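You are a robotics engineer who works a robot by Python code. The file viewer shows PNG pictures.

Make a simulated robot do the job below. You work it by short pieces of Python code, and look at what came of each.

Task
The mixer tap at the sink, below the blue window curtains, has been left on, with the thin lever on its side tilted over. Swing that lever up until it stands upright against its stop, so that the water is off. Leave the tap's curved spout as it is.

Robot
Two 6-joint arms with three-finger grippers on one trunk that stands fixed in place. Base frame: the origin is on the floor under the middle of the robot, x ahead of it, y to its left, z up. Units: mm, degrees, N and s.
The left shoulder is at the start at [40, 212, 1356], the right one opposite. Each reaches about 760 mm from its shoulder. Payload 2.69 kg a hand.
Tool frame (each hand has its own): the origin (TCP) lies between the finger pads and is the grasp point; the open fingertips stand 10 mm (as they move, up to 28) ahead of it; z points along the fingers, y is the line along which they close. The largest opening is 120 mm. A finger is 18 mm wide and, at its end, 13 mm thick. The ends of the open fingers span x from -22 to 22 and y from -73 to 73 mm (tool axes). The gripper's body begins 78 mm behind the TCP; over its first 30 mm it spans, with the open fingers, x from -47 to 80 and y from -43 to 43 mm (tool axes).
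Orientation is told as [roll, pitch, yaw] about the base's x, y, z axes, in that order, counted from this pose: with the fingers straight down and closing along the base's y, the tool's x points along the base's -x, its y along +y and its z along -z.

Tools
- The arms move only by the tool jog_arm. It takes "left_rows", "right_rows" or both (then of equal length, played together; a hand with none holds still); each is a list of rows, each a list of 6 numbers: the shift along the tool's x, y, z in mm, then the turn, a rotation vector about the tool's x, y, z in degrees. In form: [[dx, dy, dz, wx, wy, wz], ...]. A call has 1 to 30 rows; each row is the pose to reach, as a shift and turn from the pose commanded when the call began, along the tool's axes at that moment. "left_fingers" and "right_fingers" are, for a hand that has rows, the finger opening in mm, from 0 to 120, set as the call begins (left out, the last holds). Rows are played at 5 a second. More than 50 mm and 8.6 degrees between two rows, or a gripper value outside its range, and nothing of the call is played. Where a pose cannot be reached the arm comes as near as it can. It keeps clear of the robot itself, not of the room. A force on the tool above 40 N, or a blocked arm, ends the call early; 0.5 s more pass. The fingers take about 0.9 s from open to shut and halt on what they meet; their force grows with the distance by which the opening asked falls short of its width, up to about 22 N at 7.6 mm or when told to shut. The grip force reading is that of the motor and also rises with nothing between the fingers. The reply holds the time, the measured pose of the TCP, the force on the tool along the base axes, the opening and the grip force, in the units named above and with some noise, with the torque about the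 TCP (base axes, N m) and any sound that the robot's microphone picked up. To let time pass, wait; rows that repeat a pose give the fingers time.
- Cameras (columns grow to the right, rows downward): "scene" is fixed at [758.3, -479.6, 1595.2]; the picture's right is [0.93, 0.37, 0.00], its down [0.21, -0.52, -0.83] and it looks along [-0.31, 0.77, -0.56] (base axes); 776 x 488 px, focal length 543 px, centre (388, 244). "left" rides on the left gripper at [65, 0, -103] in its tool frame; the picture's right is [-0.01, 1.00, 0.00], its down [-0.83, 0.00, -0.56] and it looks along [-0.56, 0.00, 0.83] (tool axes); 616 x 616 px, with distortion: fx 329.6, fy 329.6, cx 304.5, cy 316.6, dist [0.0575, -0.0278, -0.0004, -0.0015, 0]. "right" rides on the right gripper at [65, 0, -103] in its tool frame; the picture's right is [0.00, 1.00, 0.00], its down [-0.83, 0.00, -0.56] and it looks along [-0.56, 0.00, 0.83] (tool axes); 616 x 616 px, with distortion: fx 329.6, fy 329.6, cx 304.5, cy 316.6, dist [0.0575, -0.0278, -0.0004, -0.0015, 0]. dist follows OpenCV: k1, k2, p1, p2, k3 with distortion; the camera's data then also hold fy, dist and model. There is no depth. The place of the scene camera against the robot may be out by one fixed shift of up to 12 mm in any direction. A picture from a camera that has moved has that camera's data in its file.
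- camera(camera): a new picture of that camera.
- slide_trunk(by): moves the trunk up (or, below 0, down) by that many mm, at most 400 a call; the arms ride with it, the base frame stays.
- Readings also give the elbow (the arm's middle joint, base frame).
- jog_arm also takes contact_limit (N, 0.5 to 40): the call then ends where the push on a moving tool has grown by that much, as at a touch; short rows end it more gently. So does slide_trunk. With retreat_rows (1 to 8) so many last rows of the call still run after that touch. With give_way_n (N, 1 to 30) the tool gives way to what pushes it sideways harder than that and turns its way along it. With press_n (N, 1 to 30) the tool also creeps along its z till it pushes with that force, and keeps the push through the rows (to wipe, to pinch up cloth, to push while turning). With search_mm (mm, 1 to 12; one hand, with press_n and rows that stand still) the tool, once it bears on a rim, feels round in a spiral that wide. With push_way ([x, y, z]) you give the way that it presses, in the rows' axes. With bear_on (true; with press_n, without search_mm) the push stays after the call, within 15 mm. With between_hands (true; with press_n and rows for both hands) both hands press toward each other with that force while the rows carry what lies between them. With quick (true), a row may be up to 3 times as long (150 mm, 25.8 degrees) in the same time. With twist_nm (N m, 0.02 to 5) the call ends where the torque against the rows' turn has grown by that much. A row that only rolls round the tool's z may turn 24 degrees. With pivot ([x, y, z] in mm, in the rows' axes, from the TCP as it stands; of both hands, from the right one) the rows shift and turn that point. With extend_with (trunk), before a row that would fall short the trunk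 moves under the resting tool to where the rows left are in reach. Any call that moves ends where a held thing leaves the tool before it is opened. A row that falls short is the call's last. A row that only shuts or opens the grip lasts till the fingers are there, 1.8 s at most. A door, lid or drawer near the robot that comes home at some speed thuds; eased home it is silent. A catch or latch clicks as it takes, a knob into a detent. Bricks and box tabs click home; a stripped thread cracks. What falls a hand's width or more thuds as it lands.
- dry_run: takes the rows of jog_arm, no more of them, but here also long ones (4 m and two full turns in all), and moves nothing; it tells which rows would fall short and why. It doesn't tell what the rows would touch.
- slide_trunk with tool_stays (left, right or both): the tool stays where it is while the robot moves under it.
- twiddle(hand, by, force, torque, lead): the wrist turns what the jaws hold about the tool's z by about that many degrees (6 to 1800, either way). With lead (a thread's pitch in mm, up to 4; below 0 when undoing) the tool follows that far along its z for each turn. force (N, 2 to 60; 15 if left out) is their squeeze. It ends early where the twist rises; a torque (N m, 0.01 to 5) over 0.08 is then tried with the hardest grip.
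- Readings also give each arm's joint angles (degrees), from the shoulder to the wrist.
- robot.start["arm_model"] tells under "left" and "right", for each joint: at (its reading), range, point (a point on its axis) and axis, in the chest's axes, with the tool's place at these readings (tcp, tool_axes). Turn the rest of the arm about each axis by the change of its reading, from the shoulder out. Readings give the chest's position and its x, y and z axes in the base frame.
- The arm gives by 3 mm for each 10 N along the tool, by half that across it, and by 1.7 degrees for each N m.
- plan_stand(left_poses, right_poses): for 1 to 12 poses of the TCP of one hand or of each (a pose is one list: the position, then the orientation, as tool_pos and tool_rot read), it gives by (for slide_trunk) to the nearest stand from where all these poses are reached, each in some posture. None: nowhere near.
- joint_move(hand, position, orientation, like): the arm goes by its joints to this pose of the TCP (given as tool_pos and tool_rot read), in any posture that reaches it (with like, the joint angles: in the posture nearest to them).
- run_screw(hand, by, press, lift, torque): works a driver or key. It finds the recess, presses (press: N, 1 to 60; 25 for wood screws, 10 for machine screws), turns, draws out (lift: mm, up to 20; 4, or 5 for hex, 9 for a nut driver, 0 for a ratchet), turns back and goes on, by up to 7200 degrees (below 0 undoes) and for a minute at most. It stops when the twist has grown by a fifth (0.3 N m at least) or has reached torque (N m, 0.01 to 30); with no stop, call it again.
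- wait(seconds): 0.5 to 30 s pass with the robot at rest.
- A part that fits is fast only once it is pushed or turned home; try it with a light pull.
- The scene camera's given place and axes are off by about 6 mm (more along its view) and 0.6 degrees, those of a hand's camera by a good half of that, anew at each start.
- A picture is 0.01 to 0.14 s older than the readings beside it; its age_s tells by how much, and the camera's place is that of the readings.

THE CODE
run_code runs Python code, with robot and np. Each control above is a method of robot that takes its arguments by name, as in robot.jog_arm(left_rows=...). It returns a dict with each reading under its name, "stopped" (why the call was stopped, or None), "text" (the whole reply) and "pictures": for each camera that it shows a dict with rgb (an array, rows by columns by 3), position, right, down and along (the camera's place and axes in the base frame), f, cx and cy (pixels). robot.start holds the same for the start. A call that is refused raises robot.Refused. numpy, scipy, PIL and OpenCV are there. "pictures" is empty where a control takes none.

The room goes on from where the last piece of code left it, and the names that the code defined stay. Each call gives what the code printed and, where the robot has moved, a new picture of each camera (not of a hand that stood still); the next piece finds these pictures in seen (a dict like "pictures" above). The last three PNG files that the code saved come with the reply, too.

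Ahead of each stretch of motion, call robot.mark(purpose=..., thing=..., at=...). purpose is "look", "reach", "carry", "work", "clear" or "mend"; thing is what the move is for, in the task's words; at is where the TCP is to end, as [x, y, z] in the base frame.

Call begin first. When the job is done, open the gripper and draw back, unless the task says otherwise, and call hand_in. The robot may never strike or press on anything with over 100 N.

Request:
begin()

```text
The code runs in /workdir/runs/start0.
clock: 0.0
left_tool_pos: [206.3, 711.9, 1154.5]
left_tool_rot: [-0.1, 0.0, 0.1]
left_contact_force: [-1.3, 0.0, 0.3]
left_moment: [0.01, -0.04, -0.04]
left_width: 119.8
left_grip_force: 0.1
left_joint angles: [-32.7, 102.0, 0.0, 31.7, -56.2, 82.2, 122.8]
left_elbow: [94.7, 500.1, 1391.2]
right_tool_pos: [552.3, -210.5, 1136.5]
right_tool_rot: [0.0, 0.0, 0.0]
right_contact_force: [-0.5, -0.1, -0.8]
right_moment: [0.0, 0.02, -0.02]
right_width: 119.9
right_grip_force: 0.0
right_joint angles: [69.7, 0.0, 0.0, 45.4, 0.0, -115.2, 0.0]
right_elbow: [325.7, -213.5, 1281.3]
trunk travel left (down, up): [-483.0, 15.0]
chest position: [0.5, 0.7, 1355.7]
chest axes: [[1.0, 0.0, -0.0002], [0.0, 1.0, -0.0003], [0.0002, 0.0003, 1.0]]
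at 0 s; pictures: scene, right, left
```

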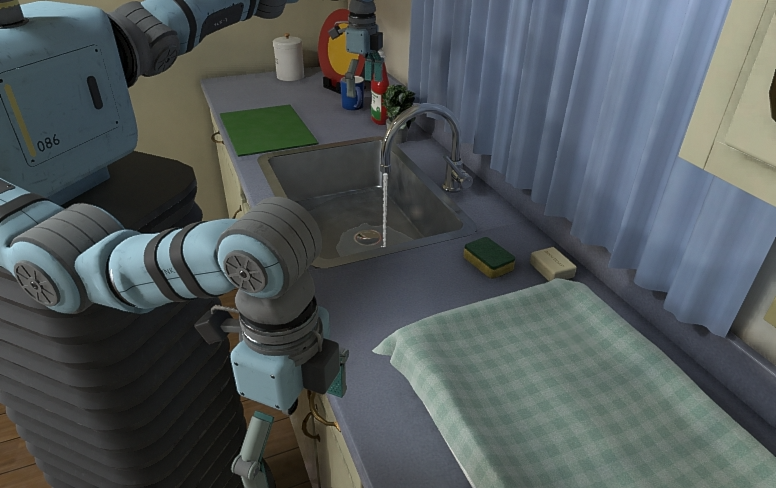

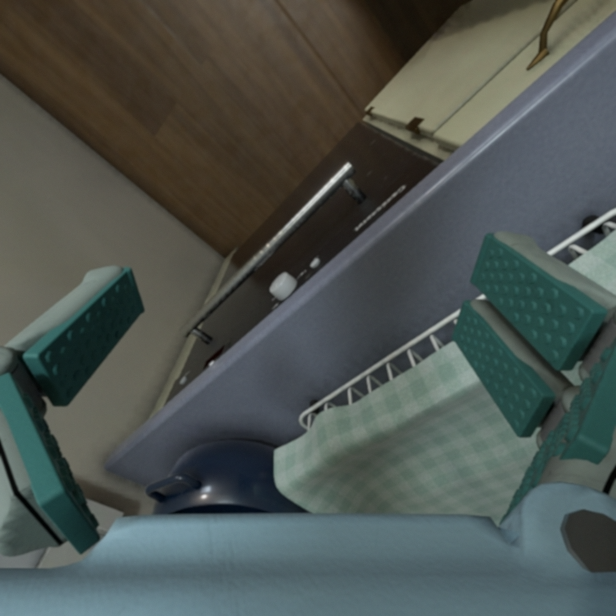

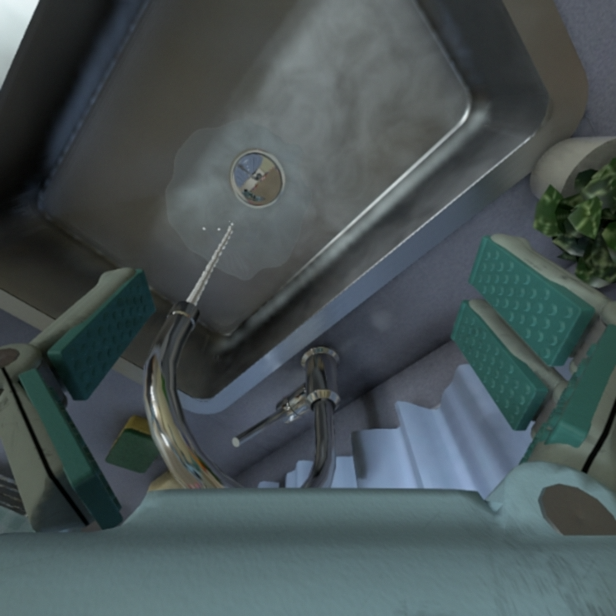

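```python
from PIL import Image
import cv2
P=robot.start['pictures']
for k,v in P.items():
    print(k,{a:(np.round(b,4).tolist() if not isinstance(b,str) else b) for a,b in v.items() if a!='rgb'})
def crop(p,box,s,name):
    im=Image.fromarray(p['rgb']).crop(box); im=im.resize((im.width*s,im.height*s),Image.BICUBIC); im.save(name)
crop(P['scene'],(360,80,520,220),6,'a.png')
crop(P['left'],(200,320,380,500),5,'b.png')
print(robot.start['arm_model'])
```

```text
scene {'position': [758.3, -479.6, 1595.2], 'right': [0.9274, 0.374, 0.0], 'down': [0.2109, -0.5229, -0.8259], 'along': [-0.3089, 0.7659, -0.5638], 'f': 543.2, 'cx': 388.0, 'cy': 244.0, 'age_s': 0.032}
right {'position': [487.8, -211.6, 1238.4], 'right': [-0.0039, 1.0, 0.0012], 'down': [0.832, 0.0026, 0.5548], 'along': [0.5548, 0.0031, -0.8319], 'f': 329.6, 'cx': 304.5, 'cy': 316.6, 'fy': 329.6, 'dist': [0.0575, -0.0278, -0.0004, -0.0015, 0.0], 'model': 'radial', 'age_s': 0.05}
left {'position': [142.6, 712.9, 1256.3], 'right': [0.0058, 1.0, -0.0015], 'down': [0.8315, -0.0039, 0.5555], 'along': [0.5555, -0.0045, -0.8315], 'f': 329.6, 'cx': 304.5, 'cy': 316.6, 'fy': 329.6, 'dist': [0.0575, -0.0278, -0.0004, -0.0015, 0.0], 'model': 'radial', 'age_s': 0.03}
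{'left': {'at': [-32.72, 101.98, 0.0, 31.67, -56.16, 82.19, 122.8], 'range': [[-66.0, 170.0], [-23.0, 147.0], [0.0, 0.0], [2.0, 144.0], [-164.0, 164.0], [-115.0, 115.0], [-172.0, 172.0]], 'point': [[39.8, 147.0, 0.1], [39.8, 211.7, 0.2], [49.6, 297.7, 15.6], [96.0, 498.4, 36.5], [118.8, 576.3, 41.5], [206.1, 711.5, 19.6], [206.1, 711.6, -35.4]], 'axis': [[0.0, -1.0, -0.0003], [0.8414, 0.0002, -0.5404], [0.0, 0.0, 0.0], [-0.5286, 0.2079, -0.823], [-0.5373, -0.8326, 0.1348], [-0.8402, 0.5422, 0.0001], [-0.0006, -0.001, 1.0]], 'slides': [False, False, False, False, False, False, False], 'tcp': [206.2, 711.7, -200.8], 'tool_axes': [[-1.0, 0.0006, -0.0006], [0.0006, 1.0, 0.001], [0.0006, 0.001, -1.0]]}, 'right': {'at': [69.71, 0.0, 0.0, 45.42, -0.01, -115.17, -0.01], 'range': [[-66.0, 170.0], [-23.0, 147.0], [0.0, 0.0], [2.0, 144.0], [-164.0, 164.0], [-115.0, 115.0], [-172.0, 172.0]], 'point': [[39.8, -147.8, 0.1], [39.8, -212.4, 0.0], [122.3, -212.4, -30.4], [324.3, -212.4, -75.6], [405.3, -212.4, -68.2], [552.4, -212.4, 0.8], [552.3, -212.4, -54.2]], 'axis': [[0.0, -1.0, -0.0003], [-0.3466, 0.0003, -0.938], [0.0, 0.0, 0.0], [0.0, -1.0, -0.0003], [0.9053, -0.0001, 0.4248], [-0.0001, -1.0, -0.0001], [-0.0006, 0.0001, -1.0]], 'slides': [False, False, False, False, False, False, False], 'tcp': [552.2, -212.4, -219.6], 'tool_axes': [[-1.0, -0.0002, 0.0006], [-0.0002, 1.0, 0.0001], [-0.0006, 0.0001, -1.0]]}}
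at 0 s; pictures: a.png, b.png
```

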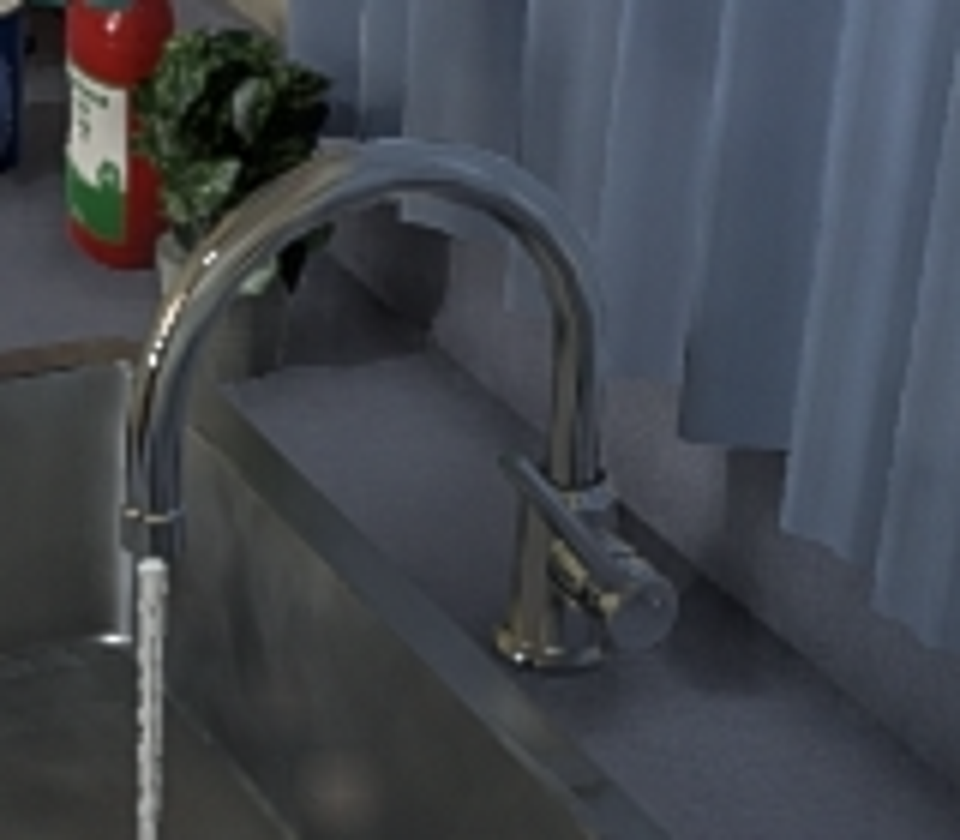

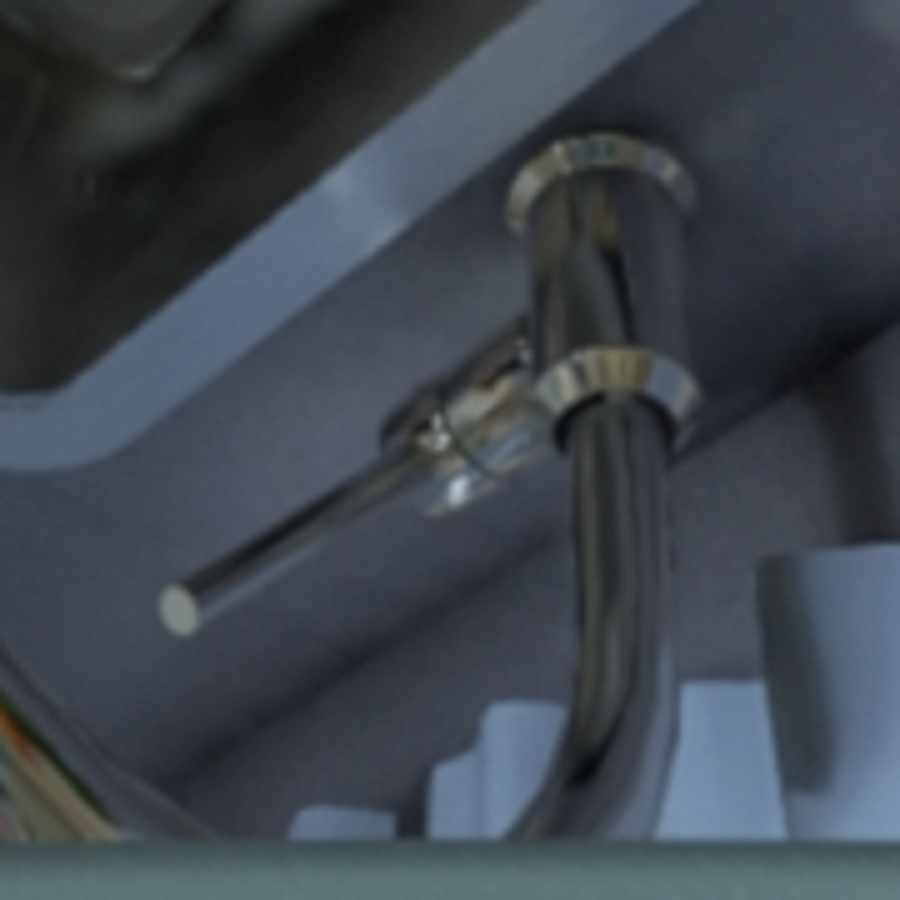

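```python
def ray(p,u,v):
    if 'dist' in p:
        K=np.array([[p['f'],0,p['cx']],[0,p.get('fy',p['f']),p['cy']],[0,0,1]])
        x,y=cv2.undistortPoints(np.array([[[u,v]]],float),K,np.array(p['dist']))[0,0]
    else: x,y=(u-p['cx'])/p['f'],(v-p['cy'])/p['f']
    d=x*np.array(p['right'])+y*np.array(p['down'])+np.array(p['along'])
    return np.array(p['position'],float),d/np.linalg.norm(d)
def tri(*rs):
    A=np.zeros((3,3));b=np.zeros(3)
    for o,d in rs:
        M=np.eye(3)-np.outer(d,d);A+=M;b+=M@o
    x=np.linalg.solve(A,b)
    return x,[round(float(np.linalg.norm(np.cross(x-o,d))),1) for o,d in rs]
def proj(p,X):
    X=np.atleast_2d(X)-np.array(p['position'])
    c=np.stack([X@np.array(p['right']),X@np.array(p['down']),X@np.array(p['along'])],1)
    K=np.array([[p['f'],0,p['cx']],[0,p.get('fy',p['f']),p['cy']],[0,0,1]])
    return cv2.projectPoints(c,np.zeros(3),np.zeros(3),K,np.array(p.get('dist',[0,0,0,0,0]),float))[0][:,0]
def onz(r,z):
    o,d=r; return o+d*(z-o[2])/d[2]
S,L=P['scene'],P['left']
s=lambda a,b:ray(S,360+a/6-.5,80+b/6-.5)
l=lambda a,b:ray(L,200+a/5-.5,320+b/5-.5)
np.set_printoptions(precision=1,suppress=True)
print('tip',tri(s(510,461),l(178,610)))
print('root',tri(s(618,578),l(420,465)))
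print('base',tri(s(550,640),l(600,205)))
print('collar',tri(s(572,485),l(615,430)))
print('hubend',tri(s(642,612),l(410,470)))
print('outlet',tri(s(152,555),ray(L,186,308)))
print('outlet ring',tri(s(152,512),ray(L,184,316)))
crop(P['scene'],(430,140,490,200),15,'a.png')
```

```text
tip (array([ 443. ,  642.3, 1046.7]), [5.9, 5.9])
root (array([478.5, 687.3, 981. ]), [6.6, 6.6])
base (array([441. , 733.3, 923.7]), [5.0, 5.0])
collar (array([445.7, 734.2, 996.8]), [5.1, 5.1])
hubend (array([491.2, 683.2, 970.7]), [5.7, 5.7])
outlet (array([ 307.9,  605.5, 1000.8]), [4.5, 4.5])
outlet ring (array([ 306. ,  609.3, 1017.5]), [4.9, 4.9])
at 0 s; pictures: a.png
```

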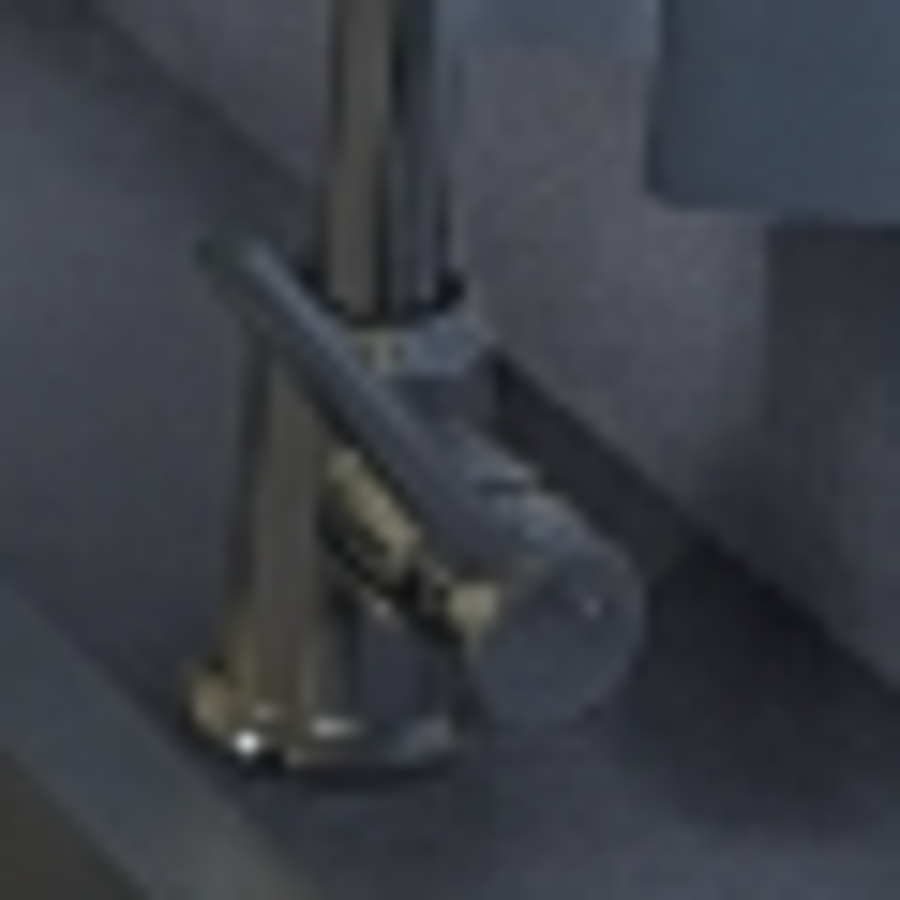

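```python
from scipy.spatial.transform import Rotation as Rt
from scipy.optimize import least_squares
# wall direction from the sink rim
p1=onz(ray(L,226,409),920);p2=onz(ray(L,530,176),920)
d=p1-p2;d/=np.linalg.norm(d);print(p1,p2,np.degrees(np.arctan2(d[1],d[0])))
p1=onz(ray(S,473,228),920);p2=onz(ray(S,398,144),920)
d2=p1-p2;print(p1,p2,np.degrees(np.arctan2(d2[1],d2[0])))
A=np.array([d[0],d[1],0]);W=np.array([-d[1],d[0],0]);Z=np.array([0,0,1.])
B=np.array([443,733.5,0])
tf=lambda X:np.array([(X-B)@A,(X-B)@W,X[2]])
ft=lambda a,w,z:B+a*A+w*W+z*Z
def onplane(r,p,n):
    o,d=r;return o+d*((p-o)@n)/(d@n)
for q in [(152,555),(165,370),(250,235),(410,165),(540,220),(575,330)]:
    print('spout',tf(onplane(s(*q),B,A)))
print('wall foot',tf(onz(l(170,785),920)),tf(onz(l(890,330),920)),tf(onz(s(430,340),920)),tf(onz(s(950,770),920)))
for q in [(760,560),(680,683),(485,705),(430,765),(300,808)]:
    print('curtain',[tf(onz(l(*q),z)) for z in (980,1000,1030)])
for q in [(680,440),(782,528),(875,610)]:
    print('curtain S',[tf(onz(s(*q),z)) for z in (980,1000,1030)])
print('tcp',tf(np.array(robot.start['left_tool_pos'])))
print(robot.start.keys())
crop(S,(300,0,776,340),3,'a.png')
```

```text
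[533.  592.7 920. ] [209.9 923.6 920. ] -45.67815486607061
[545.5 571.5 920. ] [216.1 945.5 920. ] -48.62040042982473
spout [   0.  -182.7 1003.2]
spout [   0.  -177.  1081.5]
spout [   0.  -141.9 1131. ]
spout [  -0.   -75.  1149.2]
spout [   0.   -16.5 1118.5]
spout [   0.     3.  1069.1]
wall foot [293.6  85.2 920. ] [-28.   86.6 920. ] [-325.3  104.4  920. ] [149.2 107.1 920. ]
curtain [array([ 17.7,  72.8, 980. ]), array([   2.3,   50.9, 1000. ]), array([ -20.8,   18.1, 1030. ])]
curtain [array([ 67.8,  97.7, 980. ]), array([  48.8,   74. , 1000. ]), array([  20.2,   38.5, 1030. ])]
curtain [array([113.7,  66.9, 980. ]), array([  91.3,   45.4, 1000. ]), array([  57.8,   13.3, 1030. ])]
curtain [array([145.6,  76. , 980. ]), array([ 120.9,   53.9, 1000. ]), array([  83.9,   20.7, 1030. ])]
curtain [array([188.7,  63.8, 980. ]), array([ 160.9,   42.6, 1000. ]), array([ 119.2,   10.8, 1030. ])]
curtain S [array([-57.6,  93.6, 980. ]), array([ -20.3,   70.3, 1000. ]), array([  35.5,   35.4, 1030. ])]
curtain S [array([ 35.2,  89.7, 980. ]), array([  69.5,   66.6, 1000. ]), array([ 120.8,   31.9, 1030. ])]
curtain S [array([113.5,  85.7, 980. ]), array([ 145.1,   62.7, 1000. ]), array([ 192.7,   28.2, 1030. ])]
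tcp [-149.9 -184.4 1154.5]
dict_keys(['stopped', 'text', 'clock', 'left_tool_pos', 'left_tool_rot', 'left_contact_force', 'left_moment', 'left_width', 'left_grip_force', 'left_joint angles', 'left_elbow', 'right_tool_pos', 'right_tool_rot', 'right_contact_force', 'right_moment', 'right_width', 'right_grip_force', 'right_joint angles', 'right_elbow', 'trunk travel left (down, up)', 'chest position', 'chest axes', 'pictures', 'arm_model'])
at 0 s; pictures: a.png
```

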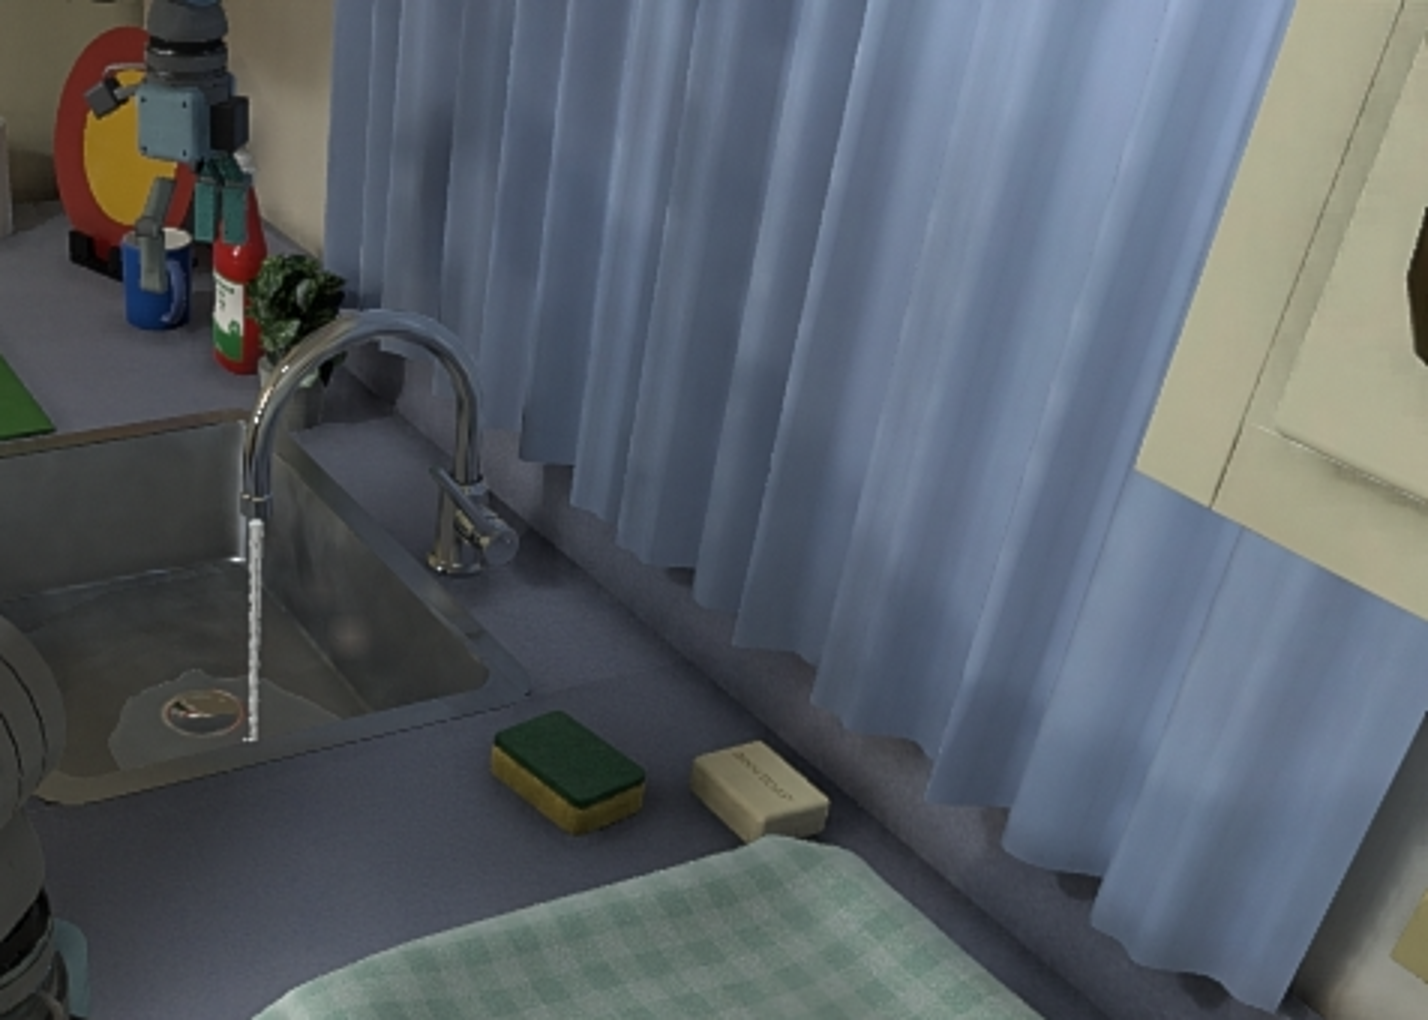

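```python
M=robot.start['arm_model']['left'];C0=np.array(robot.start['chest position'])
def fk(q):
    R=np.eye(3);t=np.zeros(3);pts=[]
    for i in range(7):
        ax=np.array(M['axis'][i]);p=np.array(M['point'][i])
        pts.append(R@p+t+C0)
        if np.linalg.norm(ax)<.5: continue
        Ri=Rt.from_rotvec(ax/np.linalg.norm(ax)*np.radians(q[i]-M['at'][i])).as_matrix()
        t=R@(p-Ri@p)+t;R=R@Ri
    return R@np.array(M['tcp'])+t+C0,R@np.array(M['tool_axes']).T,pts
def ik(p,R,q0):
    idx=[0,1,3,4,5,6]
    def f(x):
        q=np.zeros(7);q[idx]=x;a,b,_=fk(q)
        return np.r_[a-p,200*Rt.from_matrix(b@R.T).as_rotvec()]
    rg=np.array(M['range'])[idx]
    r=least_squares(f,np.clip(np.array(q0)[idx],rg[:,0]+.01,rg[:,1]-.01),bounds=(rg[:,0],rg[:,1]))
    q=np.zeros(7);q[idx]=r.x;return q,np.linalg.norm(r.fun)
R0=np.diag([-1.,1,-1])
def rpy2R(r): return Rt.from_euler('xyz',r,degrees=True).as_matrix()@R0
wy=np.degrees(np.arctan2(W[1],W[0]))
def ori(p,psi): return rpy2R([0,-(90-p),wy+psi])
def rows(p0,Ra,poses):
    return [np.r_[Ra.T@(p-p0),np.degrees(Rt.from_matrix(Ra.T@R).as_rotvec())].round(2).tolist() for p,R in poses]
from math import comb
def bez(c,t):
    n=len(c)-1;return sum(comb(n,i)*t**i*(1-t)**(n-i)*np.array(c[i],float) for i in range(n+1))
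sp=[ft(0,0,z) for z in range(920,1060,10)]+[ft(0,-91+91*np.cos(t),1060+91*np.sin(t)) for t in np.linspace(0,np.pi,30)]+[ft(0,-182,z) for z in range(1060,800,-10)]
sp=np.array(sp)
def clear(p,R,op=0):
    X=(sp-p)@R
    bx=[((-22,-13-op/2,-30),(22,13+op/2,28)),((-25,-max(45,20+op/2),-78),(25,max(45,20+op/2),-30)),((-47,-45,-135),(50,45,-78)),((40,-22,-135),(90,22,-85)),((-55,-55,-280),(55,55,-135))]
    return [round(float(np.linalg.norm(np.maximum(0,np.maximum(np.array(a)-X,X-np.array(b))),axis=1).min()-12)) for a,b in bx]
p0=np.array(robot.start['left_tool_pos']);Ra=rpy2R(robot.start['left_tool_rot'])
for pp,psi in [(30,18),(20,15)]:
    Rf=ori(pp,psi)
    tip=ft(63,-105,1035);pf=tip-28*Rf[:,2]
    print('---',pp,psi,pf,tf(pf))
    ctl=[p0,ft(-90,-260,1195),ft(110,-250,1230),ft(115,-190,1090),pf]
    poses=[];q=M['at']
    N=18
    for i in range(1,N+1):
        t=i/N;t=.5*t+.5*(3*t*t-2*t**3)
        R=Ra@Rt.from_rotvec(t*Rt.from_matrix(Ra.T@Rf).as_rotvec()).as_matrix()
        p=bez(ctl,t);poses.append((p,R));q,e=ik(p,R,q)
        print(tf(p),q,round(e,1),clear(p,R,120 if i<7 else 0))
    for w,z in [(-60,1025),(-30,1035),(-15,1035),(0,1035)]:
        p=ft(63,w,z)-28*Rf[:,2];q,e=ik(p,Rf,q);print(tf(p),q,round(e,1),clear(p,Rf),tf(fk(q)[2][3]))
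    print(robot.dry_run(left_rows=rows(p0,Ra,poses+[(p,Rf)]))['text'])
```

```text
--- 30 18 [ 400.6  593.6 1049. ] [  70.5 -128.1 1049. ]
[-141.4 -193.6 1159.7] [  8.5  90.    0.   41.6 -95.6  95.  133.2] 5.7 [83, 107, 126, 199, 166]
[-128.6 -203.8 1165.9] [ 10.6  90.    0.   43.7 -96.1  97.1 137.6] 19.6 [79, 108, 129, 198, 174]
[-111.1 -213.6 1172.4] [ 12.4  90.    0.   47.8 -96.4  99.  144.2] 34.6 [74, 109, 134, 196, 181]
[ -89.3 -222.3 1178.5] [ 13.7  90.    0.   54.5 -96.8 100.5 153.8] 48.8 [69, 109, 139, 193, 189]
[ -63.9 -228.8 1183.2] [ 14.   90.    0.   64.4 -97.5 100.9 166.9] 60.3 [63, 108, 143, 190, 195]
[ -36.3 -232.7 1185.4] [ 16.6  88.6   0.   69.3 -98.7 101.1 172. ] 69.6 [57, 107, 146, 186, 200]
[  -8.1 -233.5 1184.3] [  23.2   84.1    0.    70.6 -103.6  103.2  172. ] 84.2 [51, 105, 147, 180, 203]
[  18.7 -231.2 1179.2] [  37.8   72.5    0.    71.8 -122.   113.   172. ] 100.4 [48, 100, 145, 172, 202]
[  42.5 -225.8 1170.2] [  43.4   64.8    0.    72.1 -134.1  115.   172. ] 115.2 [49, 93, 140, 163, 197]
[  62.1 -217.7 1157.5] [  46.5   57.8    0.    72.1 -145.9  115.   172. ] 128.2 [52, 85, 132, 153, 187]
[  76.6 -207.4 1142. ] [  47.6   50.6    0.    73.6 -159.1  115.   172. ] 139.8 [55, 75, 121, 143, 175]
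[  85.7 -195.5 1124.6] [  47.2   51.4    0.    66.2 -154.7  105.9  172. ] 151.4 [58, 65, 108, 132, 161]
[  89.9 -182.8 1107. ] [  41.2   56.7    0.    57.5 -138.2   88.7  172. ] 160.0 [61, 54, 94, 120, 146]
[  89.9 -169.9 1090.2] [-48.9 118.2   0.  113.4  26.4 -60.3 132. ] 0.0 [63, 44, 81, 110, 130]
[  86.7 -157.4 1075.5] [-57.8 124.7   0.  108.8  24.1 -59.7 145.3] 0.0 [63, 36, 67, 100, 116]
[  81.7 -145.9 1063.7] [-64.4 129.    0.  104.3  23.5 -59.6 154.4] 0.0 [62, 30, 55, 91, 102]
[  75.9 -136.  1054.9] [-66.  128.9   0.  101.6  23.1 -58.6 157. ] 8.3 [60, 27, 44, 83, 91]
[  70.5 -128.1 1049. ] [-66.  127.7   0.  100.1  22.7 -57.6 157.7] 17.2 [58, 25, 36, 77, 82]
[  70.5  -83.1 1039. ] [-66.  127.    0.   90.1  24.4 -45.8 153.1] 35.6 [60, 37, 32, 67, 50] [  44.7 -365.3 1402.5]
[  70.5  -53.1 1049. ] [-66.  127.8   0.   83.8  27.4 -40.1 149.5] 39.7 [41, 44, 34, 73, 42] [  48.1 -364.9 1403.7]
[  70.5  -38.1 1049. ] [-66.  127.7   0.   80.9  28.5 -37.  147.7] 46.3 [36, 48, 35, 77, 39] [  47.7 -364.9 1403.5]
[  70.5  -23.1 1049. ] [-66.  127.6   0.   78.2  29.5 -34.1 146. ] 53.7 [36, 41, 34, 81, 37] [  47.3 -365.  1403.4]
left hand would fall short: row 1, 2, 3, 4, 5, 6, 7, 8, 9, 10, 11, 12, 13, 14, 15, 16, 17, 18, 19 (row 1: the arm is stretched; short by 6.0 mm and 1.0 degrees; another posture of the arm reaches the last pose; with extend_with the robot looks for a place from which the rows are in reach)
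--- 20 15 [ 398.5  592.4 1044.6] [  69.8 -130.4 1044.6]
[-141.4 -193.6 1159.7] [  8.5  90.    0.   41.4 -95.5  94.8 132.9] 6.4 [83, 107, 126, 199, 167]
[-128.6 -203.8 1165.9] [ 10.7  90.    0.   43.3 -95.8  96.8 136.8] 21.3 [79, 109, 130, 199, 175]
[-111.1 -213.6 1172.4] [ 12.6  90.    0.   47.1 -96.1  98.5 143. ] 37.4 [74, 110, 135, 197, 183]
[ -89.3 -222.3 1178.5] [ 14.   90.    0.   53.7 -96.4  99.7 152.1] 53.2 [69, 110, 141, 194, 192]
[ -63.9 -228.8 1183.2] [ 14.3  90.    0.   63.8 -97.3 100.  165.2] 66.4 [63, 110, 146, 191, 199]
[ -36.3 -232.7 1185.4] [ 16.   89.    0.   70.2 -98.4  99.5 172. ] 76.5 [57, 109, 149, 186, 204]
[  -8.2 -233.6 1184.2] [ 18.8  86.8   0.   71.6 -99.5  98.3 172. ] 90.9 [52, 107, 151, 180, 207]
[  18.7 -231.3 1179.1] [  22.9   82.6    0.    72.8 -103.6   97.7  172. ] 107.5 [49, 102, 149, 171, 206]
[  42.5 -225.9 1169.9] [  37.7   69.4    0.    74.1 -125.2  108.2  172. ] 123.6 [50, 95, 143, 161, 200]
[  62.  -217.9 1157.1] [  44.4   57.3    0.    77.8 -147.4  114.9  172. ] 137.7 [52, 87, 134, 151, 189]
[  76.5 -207.8 1141.2] [  42.8   48.5    0.    83.7 -164.   115.   172. ] 149.7 [54, 76, 122, 139, 176]
[  85.6 -196.1 1123.6] [  42.1   47.6    0.    79.9 -164.   108.8  172. ] 162.2 [57, 65, 109, 128, 161]
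[  89.7 -183.6 1105.4] [-40.9 105.3   0.  120.5  16.6 -68.7 118.6] 0.0 [61, 54, 95, 116, 146]
[  89.5 -171.  1088.2] [-56.1 119.4   0.  115.6  13.4 -68.8 142.3] 0.0 [63, 44, 81, 106, 131]
[  86.3 -158.8 1072.9] [-65.9 127.1   0.  110.2  13.4 -70.2 155.9] 0.0 [62, 36, 68, 96, 117]
[  81.2 -147.7 1060.4] [-66.  125.6   0.  107.6  12.6 -68.  157.3] 16.1 [61, 30, 57, 87, 104]
[  75.3 -138.1 1051. ] [-66.  124.2   0.  105.5  11.9 -66.5 158.4] 29.1 [58, 26, 46, 80, 94]
[  69.8 -130.4 1044.6] [-66.  123.    0.  103.9  11.3 -65.5 159.3] 38.7 [56, 23, 38, 73, 85]
[  69.8  -85.4 1034.6] [-66.  123.4   0.   94.4  12.2 -54.  157.3] 54.1 [62, 35, 32, 61, 49] [  27.1 -367.7 1396.2]
[  69.8  -55.4 1044.6] [-66.  124.6   0.   88.5  14.1 -48.5 155.9] 55.9 [43, 46, 36, 66, 38] [  32.9 -366.8 1398.3]
[  69.8  -40.4 1044.6] [-66.  124.8   0.   85.6  14.7 -45.2 155.1] 61.4 [38, 53, 38, 70, 35] [  33.8 -366.6 1398.6]
[  69.8  -25.4 1044.6] [-66.  124.9   0.   82.9  15.2 -42.1 154.2] 67.5 [37, 48, 40, 74, 33] [  34.5 -366.5 1398.9]
left hand would fall short: row 1, 2, 3, 4, 5, 6, 7, 8, 9, 10, 11, 12, 13, 14, 15, 16, 17, 18, 19 (row 1: the arm is stretched; short by 10.0 mm and 2.0 degrees; another posture of the arm reaches the last pose; with extend_with the robot looks for a place from which the rows are in reach)
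at 0 s; pictures: scene
```

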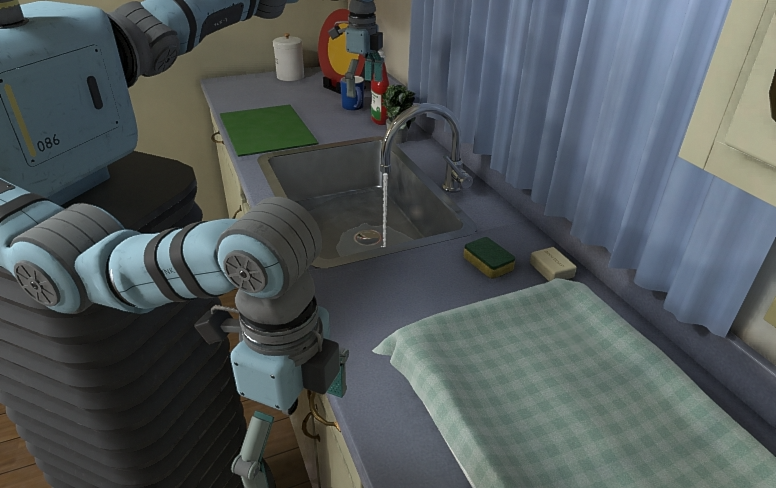

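```python
qa=np.array([-55,125,0,90,25,-45,145.])
for pp in (35,40,45,50,55,60):
  for psi in (5,15,25):
    Rf=ori(pp,psi);out=[]
    for w,z in [(-85,1035),(-55,1028),(-30,1045),(0,1052)]:
        p=ft(63,w,z)-28*Rf[:,2];q,e=ik(p,Rf,qa);out.append((q.round().astype(int).tolist(),round(e),min(clear(p,Rf))))
    print(pp,psi,out[0],out[1],out[3])
rng=np.random.default_rng(0);rg=np.array(M['range'])
for pp,psi in [(30,18),(45,20)]:
    Rf=ori(pp,psi)
    for w,z in [(-85,1035),(0,1050)]:
        p=ft(63,w,z)-28*Rf[:,2];sol=set()
        for k in range(40):
            q,e=ik(p,Rf,rng.uniform(rg[:,0],rg[:,1]))
            if e<1: sol.add(tuple(q.round().astype(int).tolist()))
        print(pp,psi,w,sol)
```

```text
35 5 ([-65, 121, 0, 94, 8, -46, 153], 0, 12) ([-66, 122, 0, 86, 10, -37, 152], 14, 13) ([-66, 124, 0, 74, 17, -24, 146], 24, 8)
35 15 ([-66, 127, 0, 93, 24, -48, 153], 8, 24) ([-66, 127, 0, 86, 26, -39, 149], 23, 26) ([-66, 128, 0, 74, 35, -29, 139], 33, 23)
35 25 ([-66, 132, 0, 91, 39, -48, 152], 18, 36) ([-66, 131, 0, 85, 41, -41, 147], 34, 38) ([-66, 132, 0, 74, 50, -33, 135], 44, 34)
40 5 ([-61, 119, 0, 92, 16, -39, 143], 0, 11) ([-66, 123, 0, 83, 17, -30, 146], 7, 12) ([-66, 125, 0, 70, 30, -18, 134], 20, 9)
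40 15 ([-65, 128, 0, 90, 30, -42, 148], 0, 21) ([-66, 127, 0, 83, 33, -34, 143], 16, 23) ([-66, 129, 0, 71, 47, -24, 128], 29, 21)
40 25 ([-66, 133, 0, 88, 45, -43, 146], 9, 33) ([-66, 131, 0, 82, 48, -36, 140], 26, 34) ([-66, 132, 0, 70, 60, -29, 125], 40, 30)
45 5 ([-58, 119, 0, 90, 27, -32, 132], 0, 10) ([-66, 124, 0, 79, 29, -23, 136], 2, 11) ([-66, 126, 0, 66, 55, -13, 110], 20, 10)
45 15 ([-63, 126, 0, 88, 39, -36, 137], 0, 19) ([-66, 128, 0, 79, 44, -28, 133], 10, 20) ([-66, 129, 0, 67, 64, -20, 111], 27, 18)
45 25 ([-66, 133, 0, 84, 54, -38, 138], 2, 29) ([-66, 132, 0, 78, 58, -32, 131], 21, 30) ([-66, 132, 0, 67, 73, -26, 113], 38, 25)
50 5 ([-57, 119, 0, 86, 42, -26, 117], 0, 9) ([-66, 125, 0, 74, 51, -17, 115], 0, 10) ([-66, 126, 0, 62, 92, -12, 74], 22, 8)
50 15 ([-61, 126, 0, 84, 52, -30, 123], 0, 16) ([-66, 128, 0, 75, 61, -23, 116], 7, 18) ([-66, 129, 0, 63, 87, -18, 89], 28, 15)
50 25 ([-65, 132, 0, 80, 65, -33, 125], 0, 24) ([-66, 131, 0, 74, 71, -28, 117], 17, 25) ([-66, 132, 0, 64, 89, -24, 97], 38, 21)
55 5 ([-57, 120, 0, 81, 64, -22, 96], 0, 8) ([-66, 126, 0, 69, 87, -14, 79], 1, 9) ([-66, 127, 0, 59, 121, -15, 46], 27, 7)
55 15 ([-60, 126, 0, 80, 70, -26, 105], 0, 13) ([-66, 129, 0, 70, 85, -20, 93], 8, 15) ([-66, 129, 0, 60, 109, -19, 67], 32, 12)
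55 25 ([-64, 131, 0, 76, 81, -30, 108], 0, 20) ([-66, 131, 0, 70, 88, -26, 100], 17, 21) ([-66, 131, 0, 60, 105, -24, 81], 40, 18)
60 5 ([-58, 122, 0, 75, 92, -21, 70], 0, 8) ([-66, 126, 0, 64, 119, -17, 48], 6, 8) ([-66, 127, 0, 56, 136, -20, 31], 34, 7)
60 15 ([-61, 127, 0, 74, 94, -25, 82], 0, 11) ([-66, 129, 0, 66, 109, -21, 69], 11, 12) ([-66, 129, 0, 57, 125, -22, 51], 38, 9)
60 25 ([-64, 131, 0, 71, 101, -29, 89], 0, 16) ([-66, 131, 0, 66, 106, -26, 82], 19, 16) ([-66, 131, 0, 57, 119, -26, 67], 45, 14)
30 18 -85 {(5, 46, 0, 91, -9, -70, 70)}
30 18 0 {(27, 42, 0, 62, -11, -55, 58)}
45 20 -85 {(-65, 130, 0, 86, -134, 37, -42), (14, 50, 0, 86, 10, -79, 61)}
45 20 0 {(41, 43, 0, 51, 2, -64, 43)}
at 0 s; pictures: none, as the robot has not moved
```

```python
q0=np.array(M['at'])
Rf=ori(30,18)
pf=ft(70,-110,1045)-28*Rf[:,2]
qb,e=ik(pf,Rf,[5,46,0,91,-9,-70,70]);print(qb,e)
for t in np.linspace(0,1,16):
    q=q0+(qb-q0)*t;p,R,pts=fk(q);print(round(t,2),tf(p),'wrist',tf(pts[5]),'elbow',tf(pts[3]),clear(p,R,120))
print('branch A, trunk lower')
for dz in (80,120,150):
  for pp,psi in [(30,18),(35,20)]:
    Rf=ori(pp,psi);out=[]
    for w,z in [(-100,1040),(-55,1028),(0,1052)]:
        p=ft(63,w,z+dz)-28*Rf[:,2];q,e=ik(p,Rf,qa);out.append((q.round().astype(int).tolist(),round(e)))
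    print(dz,pp,psi,out)
```

```text
[  1.5  46.4   0.   99.5  -9.4 -76.4  72.2] 1.221498521346735e-13
0.0 [-150.  -183.8 1154.9] wrist [-149.9 -184.  1375.3] elbow [ -74.4 -411.7 1392.2] [86, 105, 122, 199, 160]
0.07 [-128.4 -157.1 1127.2] wrist [-150.4 -188.4 1344.3] elbow [ -84.4 -417.2 1378.3] [52, 72, 95, 168, 138]
0.13 [-102.6 -131.8 1107.1] wrist [-146.6 -193.6 1314. ] elbow [ -92.8 -422.7 1363.5] [24, 38, 68, 137, 116]
0.2 [ -75.2 -108.5 1094.6] wrist [-138.7 -199.5 1285. ] elbow [ -99.5 -428.2 1347.9] [7, 5, 42, 107, 95]
0.27 [ -48.6  -87.8 1089.1] wrist [-126.9 -205.9 1257.9] elbow [-104.3 -433.6 1331.6] [4, -12, 21, 80, 76]
0.33 [ -24.6  -70.3 1089.2] wrist [-111.5 -212.8 1233.1] elbow [-107.3 -439.  1314.8] [15, -12, 1, 56, 55]
0.4 [  -4.7  -56.3 1093.2] wrist [ -92.9 -220.3 1211. ] elbow [-108.5 -444.1 1297.6] [-8, -12, -12, 37, 34]
0.47 [  10.7  -46.3 1098.8] wrist [ -71.4 -228.3 1192. ] elbow [-107.8 -449.  1280.3] [-12, -12, -12, 20, 14]
0.53 [  21.5  -40.5 1104.1] wrist [ -47.7 -236.9 1176.4] elbow [-105.1 -453.7 1262.9] [-12, -12, -12, 1, -1]
0.6 [  28.8  -39.3 1107.2] wrist [ -22.2 -246.  1164.4] elbow [-100.7 -458.2 1245.7] [-12, -12, -12, -12, -8]
0.67 [  33.8  -42.8 1107. ] wrist [   4.6 -255.7 1156.1] elbow [ -94.3 -462.4 1228.8] [-12, -12, -12, -12, -7]
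0.73 [  38.3  -51.2 1102.9] wrist [  32.  -266.  1151.6] elbow [ -86.2 -466.4 1212.4] [-12, -12, -12, -9, 2]
0.8 [  43.7  -64.4 1094.9] wrist [  59.4 -277.  1150.9] elbow [ -76.4 -470.1 1196.6] [2, -12, -8, 13, 19]
0.87 [  51.6  -82.6 1084. ] wrist [  86.3 -288.8 1153.7] elbow [ -64.9 -473.7 1181.7] [19, -12, 7, 33, 42]
0.93 [  62.8 -105.5 1071.5] wrist [ 112.1 -301.3 1159.9] elbow [ -51.8 -477.  1167.6] [12, -12, 26, 56, 69]
1.0 [  77.5 -133.1 1059. ] wrist [ 136.4 -314.6 1169.2] elbow [ -37.3 -480.2 1154.6] [2, -6, 47, 86, 94]
branch A, trunk lower
80 30 18 [([-49, 122, 0, 106, 28, -64, 141], 0), ([-58, 128, 0, 91, 32, -52, 144], 0), ([-62, 132, 0, 74, 44, -38, 134], 0)]
80 35 20 [([-46, 122, 0, 104, 37, -59, 135], 0), ([-56, 129, 0, 89, 42, -46, 136], 0), ([-62, 133, 0, 69, 59, -34, 121], 0)]
120 30 18 [([-37, 117, 0, 109, 32, -67, 128], 0), ([-48, 125, 0, 95, 35, -54, 133], 0), ([-54, 131, 0, 77, 48, -40, 124], 0)]
120 35 20 [([-35, 119, 0, 106, 41, -63, 124], 0), ([-47, 126, 0, 91, 46, -50, 126], 0), ([-54, 132, 0, 72, 63, -37, 112], 0)]
150 30 18 [([-29, 114, 0, 110, 35, -70, 120], 0), ([-41, 123, 0, 96, 38, -56, 125], 0), ([-48, 130, 0, 78, 51, -42, 117], 0)]
150 35 20 [([-28, 117, 0, 107, 45, -66, 116], 0), ([-40, 125, 0, 93, 49, -52, 118], 0), ([-48, 132, 0, 72, 66, -39, 105], 0)]
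at 0 s; pictures: none, as the robot has not moved
```

```python
Rr=P['right']
print('right tcp',tf(np.array([552.3,-210.5,1136])),tf(np.array([574,-137,1126])))
print('counter edge',tf(onz(ray(Rr,300,292),920)),tf(onz(ray(Rr,600,25),920)))
for z in (950,1000,1050): print('rack rim',z,tf(onz(ray(Rr,400,350),z)),'cloth corner',tf(onz(ray(S,374,351),z)))
print(proj(Rr,np.array([[574,-137,z] for z in (1126,1016,960,920)])))
DZ=110
Rf=ori(33,20)
pf=ft(66,-105,1040+DZ)-28*Rf[:,2]
ctl=[p0,ft(-110,-150,1245),ft(10,-110,1285),ft(70,-120,1250),pf]
poses=[];q=M['at'];N=16;pl=p0
for i in range(1,N+1):
    t=i/N;t=.5*t+.5*(3*t*t-2*t**3)
    R=Ra@Rt.from_rotvec(t**1.3*Rt.from_matrix(Ra.T@Rf).as_rotvec()).as_matrix()
    p=bez(ctl,t);poses.append((p,R));q,e=ik(p,R,np.array(q)+[-5,4,0,0,5,0,0])
    print(tf(p),q,round(e,1),clear(p,R,120 if i<6 else 0),round(np.linalg.norm(p-pl)));pl=p
rw=rows(p0,Ra,poses)
print(np.linalg.norm(np.diff(np.array(rw)[:,3:],axis=0),axis=1))
print(robot.dry_run(left_rows=rw)['text'])
```

```text
right tcp [ 751.7 -581.4 1136. ] [ 714.3 -514.5 1126. ]
counter edge [ 835.8 -502.5  920. ] [ 525.7 -508.1  920. ]
rack rim 950 [ 795.4 -382.8  950. ] cloth corner [ 492.4 -401.7  950. ]
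rack rim 1000 [ 780.2 -425.3 1000. ] cloth corner [ 538.6 -418.8 1000. ]
rack rim 1050 [ 764.9 -467.9 1050. ] cloth corner [ 584.7 -435.9 1050. ]
[[479.1 339.1]
 [409.8 243.3]
 [392.2 218.5]
 [382.9 205.3]]
[-143.4 -179.3 1167.4] [-31.  103.1   0.   32.  -56.7  83.1 124.6] 0.0 [81, 105, 127, 199, 168] 15
[-133.4 -172.8 1182.7] [-25.6 103.7   0.   34.6 -60.6  83.8 129. ] 0.0 [73, 105, 132, 198, 177] 19
[-119.7 -165.1 1199. ] [-18.6 103.9   0.   39.  -65.7  84.2 135.6] 0.0 [64, 105, 138, 196, 188] 23
[-102.1 -156.8 1214.8] [-11.4 103.7   0.   44.9 -71.2  84.1 144. ] 0.0 [57, 106, 146, 192, 199] 25
[ -81.4 -148.4 1228.9] [ -4.8 103.3   0.   51.8 -76.6  83.4 153.8] 0.0 [55, 110, 155, 188, 211] 26
[ -58.4 -140.5 1240.1] [  1.  102.3   0.   59.4 -82.3  82.3 164.8] 0.0 [65, 115, 163, 183, 220] 27
[ -34.5 -133.6 1247.5] [ -2.3 105.    0.   62.5 -79.4  77.1 172. ] 7.6 [64, 119, 167, 177, 224] 26
[ -11.  -128.2 1250.6] [-14.3 111.7   0.   58.3 -66.4  69.4 172. ] 27.1 [60, 117, 164, 171, 221] 24
[  10.8 -124.5 1249.1] [-23.1 116.1   0.   54.4 -56.4  64.4 172. ] 47.5 [56, 112, 157, 164, 214] 22
[  29.7 -122.4 1243.3] [-30.3 119.    0.   50.9 -48.   60.2 172. ] 68.6 [52, 106, 148, 153, 204] 20
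[  45.2 -121.7 1233.6] [-36.1 120.4   0.   48.5 -41.2  56.  172. ] 89.7 [47, 96, 137, 141, 193] 18
[  57.  -122.2 1221. ] [-40.3 120.3   0.   48.  -35.8  50.6 172. ] 109.7 [44, 84, 124, 131, 180] 17
[  65.2 -123.3 1206.6] [-42.8 118.6   0.   50.3 -32.   42.4 172. ] 127.4 [43, 72, 113, 123, 168] 17
[  70.3 -124.7 1191.6] [-44.9 115.3   0.   56.  -28.7  29.  172. ] 141.1 [43, 63, 104, 117, 158] 16
[  73.  -126.  1177.3] [-32.7 116.2   0.  107.7  39.8 -63.9 118.8] 0.0 [43, 55, 97, 112, 151] 15
[  74.  -127.1 1165.2] [-39.5 120.5   0.  107.7  37.3 -64.6 130.4] 0.0 [41, 50, 93, 109, 145] 12
[2.2 3.2 4.1 4.9 5.6 6.2 6.7 7.1 7.2 7.2 6.9 6.5 5.9 5.  4. ]
left hand would fall short: row 7, 8, 9, 10, 11, 12, 13, 14, 15, 16 (row 7: joint 6 at its end (1 is at the shoulder); short by 8.0 mm and 2.0 degrees; another posture of the arm reaches the last pose; with extend_with the robot looks for a place from which the rows are in reach)
at 0 s; pictures: scene
```

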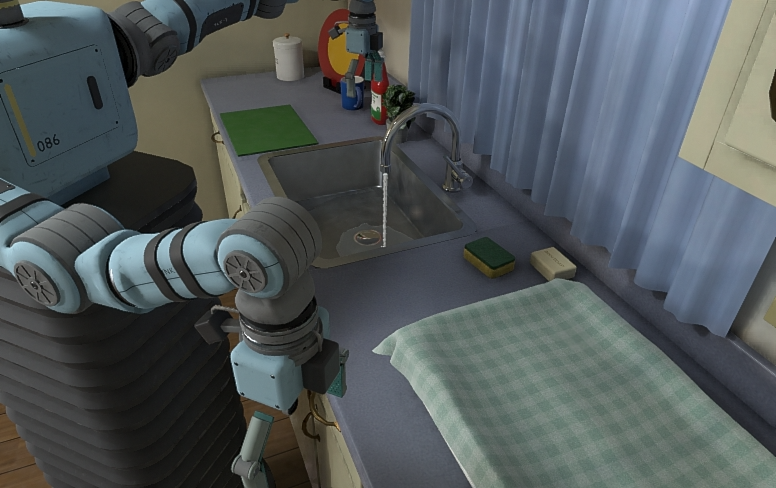

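```python
FL=np.diag([-1.,-1,1])
Rf=ori(33,20)@FL
pf=ft(62,-105,1030+DZ)-28*Rf[:,2]
qf,e=ik(pf,Rf,[-40,120,0,107,-143,64,130]);print(qf,e,np.degrees(Rt.from_matrix(Ra.T@Rf).as_rotvec()))
ctl=[p0,ft(-125,-165,1250),ft(0,-125,1290),ft(70,-125,1255),pf]
poses=[];q=M['at'];N=21;pl=p0
for i in range(1,N+1):
    t=i/N;t=.6*t+.4*(3*t*t-2*t**3)
    R=Ra@Rt.from_rotvec(t*Rt.from_matrix(Ra.T@Rf).as_rotvec()).as_matrix()
    p=bez(ctl,t);poses.append((p,R));q,e=ik(p,R,np.array(q)+[-2,2,0,0,2,0,0])
    print(tf(p),q,round(e,1),clear(p,R,120 if i<8 else 0),round(np.linalg.norm(p-pl)));pl=p
rw=rows(p0,Ra,poses)
print(np.linalg.norm(np.diff(np.array(rw)[:,3:],axis=0),axis=1))
print(robot.dry_run(left_rows=rw)['text'])
more=[(ft(60,w,z+DZ)-28*Rf[:,2],Rf) for w,z in [(-70,1005),(-40,1020),(-15,1030),(0,1030)]]
for p,R in more:
    q,e=ik(p,R,q);print(q,e,clear(p-DZ*Z,R))
print(robot.dry_run(left_rows=rows(p0,Ra,poses+more))['text'])
print([clear(pf-d*Z,Rf) for d in (0,30,60,90,110)])
```

```text
[ -41.3  120.     0.   107.2 -144.3   64.2  131.9] 3.072243814134206e-13 [-56.9  35.8 104.6]
[-146.2 -181.9 1166.1] [-24.2 101.4   0.   36.3 -65.8  83.7 124.5] 0.0 [89, 110, 126, 201, 166] 12
[-140.7 -178.7 1178.7] [-17.7 101.3   0.   41.  -73.6  85.3 125.5] 0.0 [91, 114, 129, 203, 171] 14
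[-132.9 -174.9 1191.7] [-13.4 101.9   0.   45.7 -79.1  86.5 125.9] 0.0 [93, 117, 133, 204, 177] 16
[-122.9 -170.5 1204.7] [-11.3 103.1   0.   50.3 -82.6  87.1 126. ] 0.0 [93, 118, 137, 204, 182] 17
[-110.7 -165.7 1217. ] [-10.9 104.9   0.   55.  -84.6  86.8 125.8] 0.0 [91, 118, 140, 203, 187] 18
[ -96.4 -160.6 1228.2] [-11.6 107.3   0.   59.5 -85.7  85.8 125.5] 0.0 [87, 117, 142, 202, 192] 19
[ -80.4 -155.4 1237.9] [-12.9 109.9   0.   64.  -86.5  84.2 125.1] 0.0 [82, 116, 145, 200, 197] 19
[ -63.3 -150.2 1245.5] [-14.6 112.7   0.   68.3 -87.3  82.2 124.8] 0.0 [75, 115, 149, 198, 202] 19
[ -45.5 -145.4 1251. ] [-16.5 115.5   0.   72.5 -88.5  79.9 124.4] 0.0 [69, 114, 152, 196, 207] 19
[ -27.5 -140.9 1253.9] [-18.3 118.1   0.   76.7 -90.1  77.4 124.3] 0.0 [65, 114, 156, 193, 212] 19
[ -10.1 -137.  1254.2] [-20.2 120.4   0.   80.7 -92.3  74.8 124.3] 0.0 [62, 114, 158, 190, 214] 18
[   6.2 -133.7 1251.9] [-22.  122.3   0.   84.7 -95.4  72.3 124.6] 0.0 [58, 113, 158, 187, 214] 17
[  21.1 -131.1 1247. ] [-23.9 123.8   0.   88.6 -99.2  70.  125.2] 0.0 [55, 109, 155, 182, 212] 16
[  34.1 -129.1 1239.7] [ -25.7  124.7    0.    92.3 -103.8   68.1  126.1] 0.0 [52, 104, 150, 176, 207] 15
[  45.1 -127.8 1230.3] [ -27.6  125.2    0.    95.7 -109.1   66.5  127.2] 0.0 [49, 97, 143, 169, 200] 14
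[  53.9 -127.  1219.3] [ -29.7  125.     0.    98.8 -114.9   65.5  128.3] 0.0 [46, 89, 135, 161, 191] 14
[  60.6 -126.6 1206.9] [ -31.8  124.5    0.   101.5 -121.1   64.8  129.4] 0.0 [43, 79, 126, 152, 181] 14
[  65.2 -126.5 1193.7] [ -34.1  123.5    0.   103.7 -127.4   64.5  130.3] 0.0 [40, 70, 115, 142, 170] 14
[  68.1 -126.6 1180.3] [ -36.5  122.4    0.   105.4 -133.5   64.3  131. ] 0.0 [37, 60, 105, 132, 159] 14
[  69.6 -126.8 1167.3] [ -38.9  121.2    0.   106.5 -139.2   64.3  131.5] 0.0 [35, 51, 95, 122, 148] 13
[  70.  -127.1 1155.2] [ -41.3  120.     0.   107.2 -144.3   64.2  131.9] 0.0 [34, 42, 85, 113, 138] 12
[4.5 5.  5.5 5.9 6.3 6.6 6.8 7.  7.1 7.1 7.1 7.  6.8 6.6 6.3 5.9 5.5 5.
 4.5 3.9]
every row is in reach
[ -52.8  126.5    0.    94.9 -142.9   53.   137.9] 2.309116605397805e-13 [65, 37, 32, 43, 45]
[ -54.2  128.8    0.    86.2 -137.    46.3  132.3] 2.51740907603916e-13 [43, 46, 34, 43, 40]
[ -56.9  131.1    0.    77.7 -130.6   40.3  127. ] 2.5974909466158834e-13 [32, 48, 32, 46, 38]
[ -60.4  132.7    0.    71.5 -126.1   36.3  124.2] 6.532720726481292e-11 [32, 40, 31, 47, 36]
every row is in reach
[[34, 42, 85, 113, 138], [39, 29, 70, 92, 122], [48, 20, 55, 74, 106], [55, 23, 41, 61, 90], [59, 26, 34, 54, 79]]
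at 0 s; pictures: scene
```

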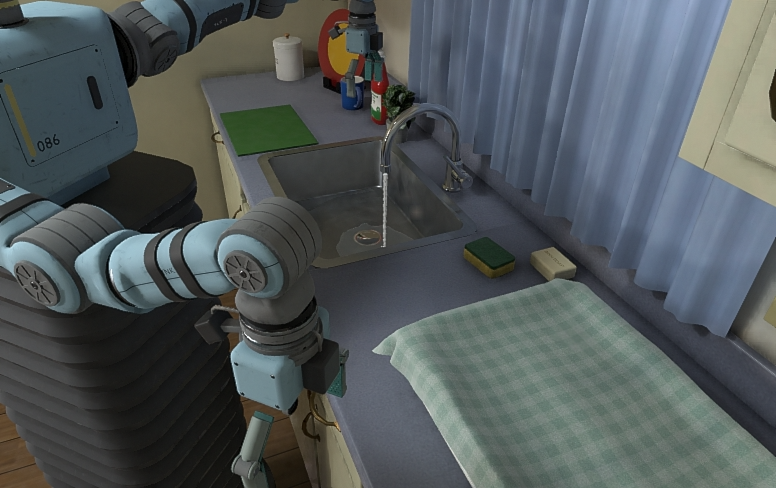

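```python
pf=ft(70,-108,1025+DZ)-28*Rf[:,2]
ctl=[p0,ft(-125,-165,1250),ft(0,-125,1290),ft(78,-128,1255),pf]
poses=[];N=20
for i in range(1,N+1):
    t=i/N;t=.6*t+.4*(3*t*t-2*t**3)
    poses.append((bez(ctl,t),Ra@Rt.from_rotvec(t*Rt.from_matrix(Ra.T@Rf).as_rotvec()).as_matrix()))
rw=rows(p0,Ra,poses)
dr=robot.dry_run(left_rows=rw)['text'];print(dr)
if 'every row' in dr:
    robot.mark(purpose='reach',thing='thin lever of the mixer tap',at=(pf-DZ*Z).round().tolist())
    r=robot.jog_arm(left_rows=rw,left_fingers=0);print(r['text']);print(pf)
```

```text
every row is in reach
clock: 4.5
left_tool_pos: [403.8, 587.3, 1150.2]
left_tool_rot: [-0.1, 56.9, -116.1]
left_contact_force: [0.7, -0.5, 0.2]
left_moment: [-0.01, -0.03, 0.01]
left_width: 0.0
left_grip_force: 18.1
left_joint angles: [-43.6, 122.6, 0.0, 107.7, -144.2, 63.8, 135.3]
left_elbow: [167.0, 459.3, 1449.3]
right_tool_pos: [552.1, -210.9, 1136.4]
right_tool_rot: [-0.1, 0.0, 0.0]
right_contact_force: [0.0, -0.5, -0.1]
right_moment: [0.0, -0.01, -0.02]
right_width: 119.9
right_grip_force: 0.0
right_joint angles: [69.8, 0.0, 0.0, 45.2, 0.0, -115.1, 0.0]
right_elbow: [325.7, -213.5, 1281.3]
left joints allow a turn about the tool's z of: [300.0, -30.0]
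trunk travel left (down, up): [-483.0, 15.0]
chest position: [0.5, 1.0, 1355.7]
chest axes: [[1.0, 0.0, -0.0001], [0.0, 1.0, -0.0005], [0.0001, 0.0005, 1.0]]
[ 404.5  586.8 1150.2]
at 4 s; pictures: scene, left
```

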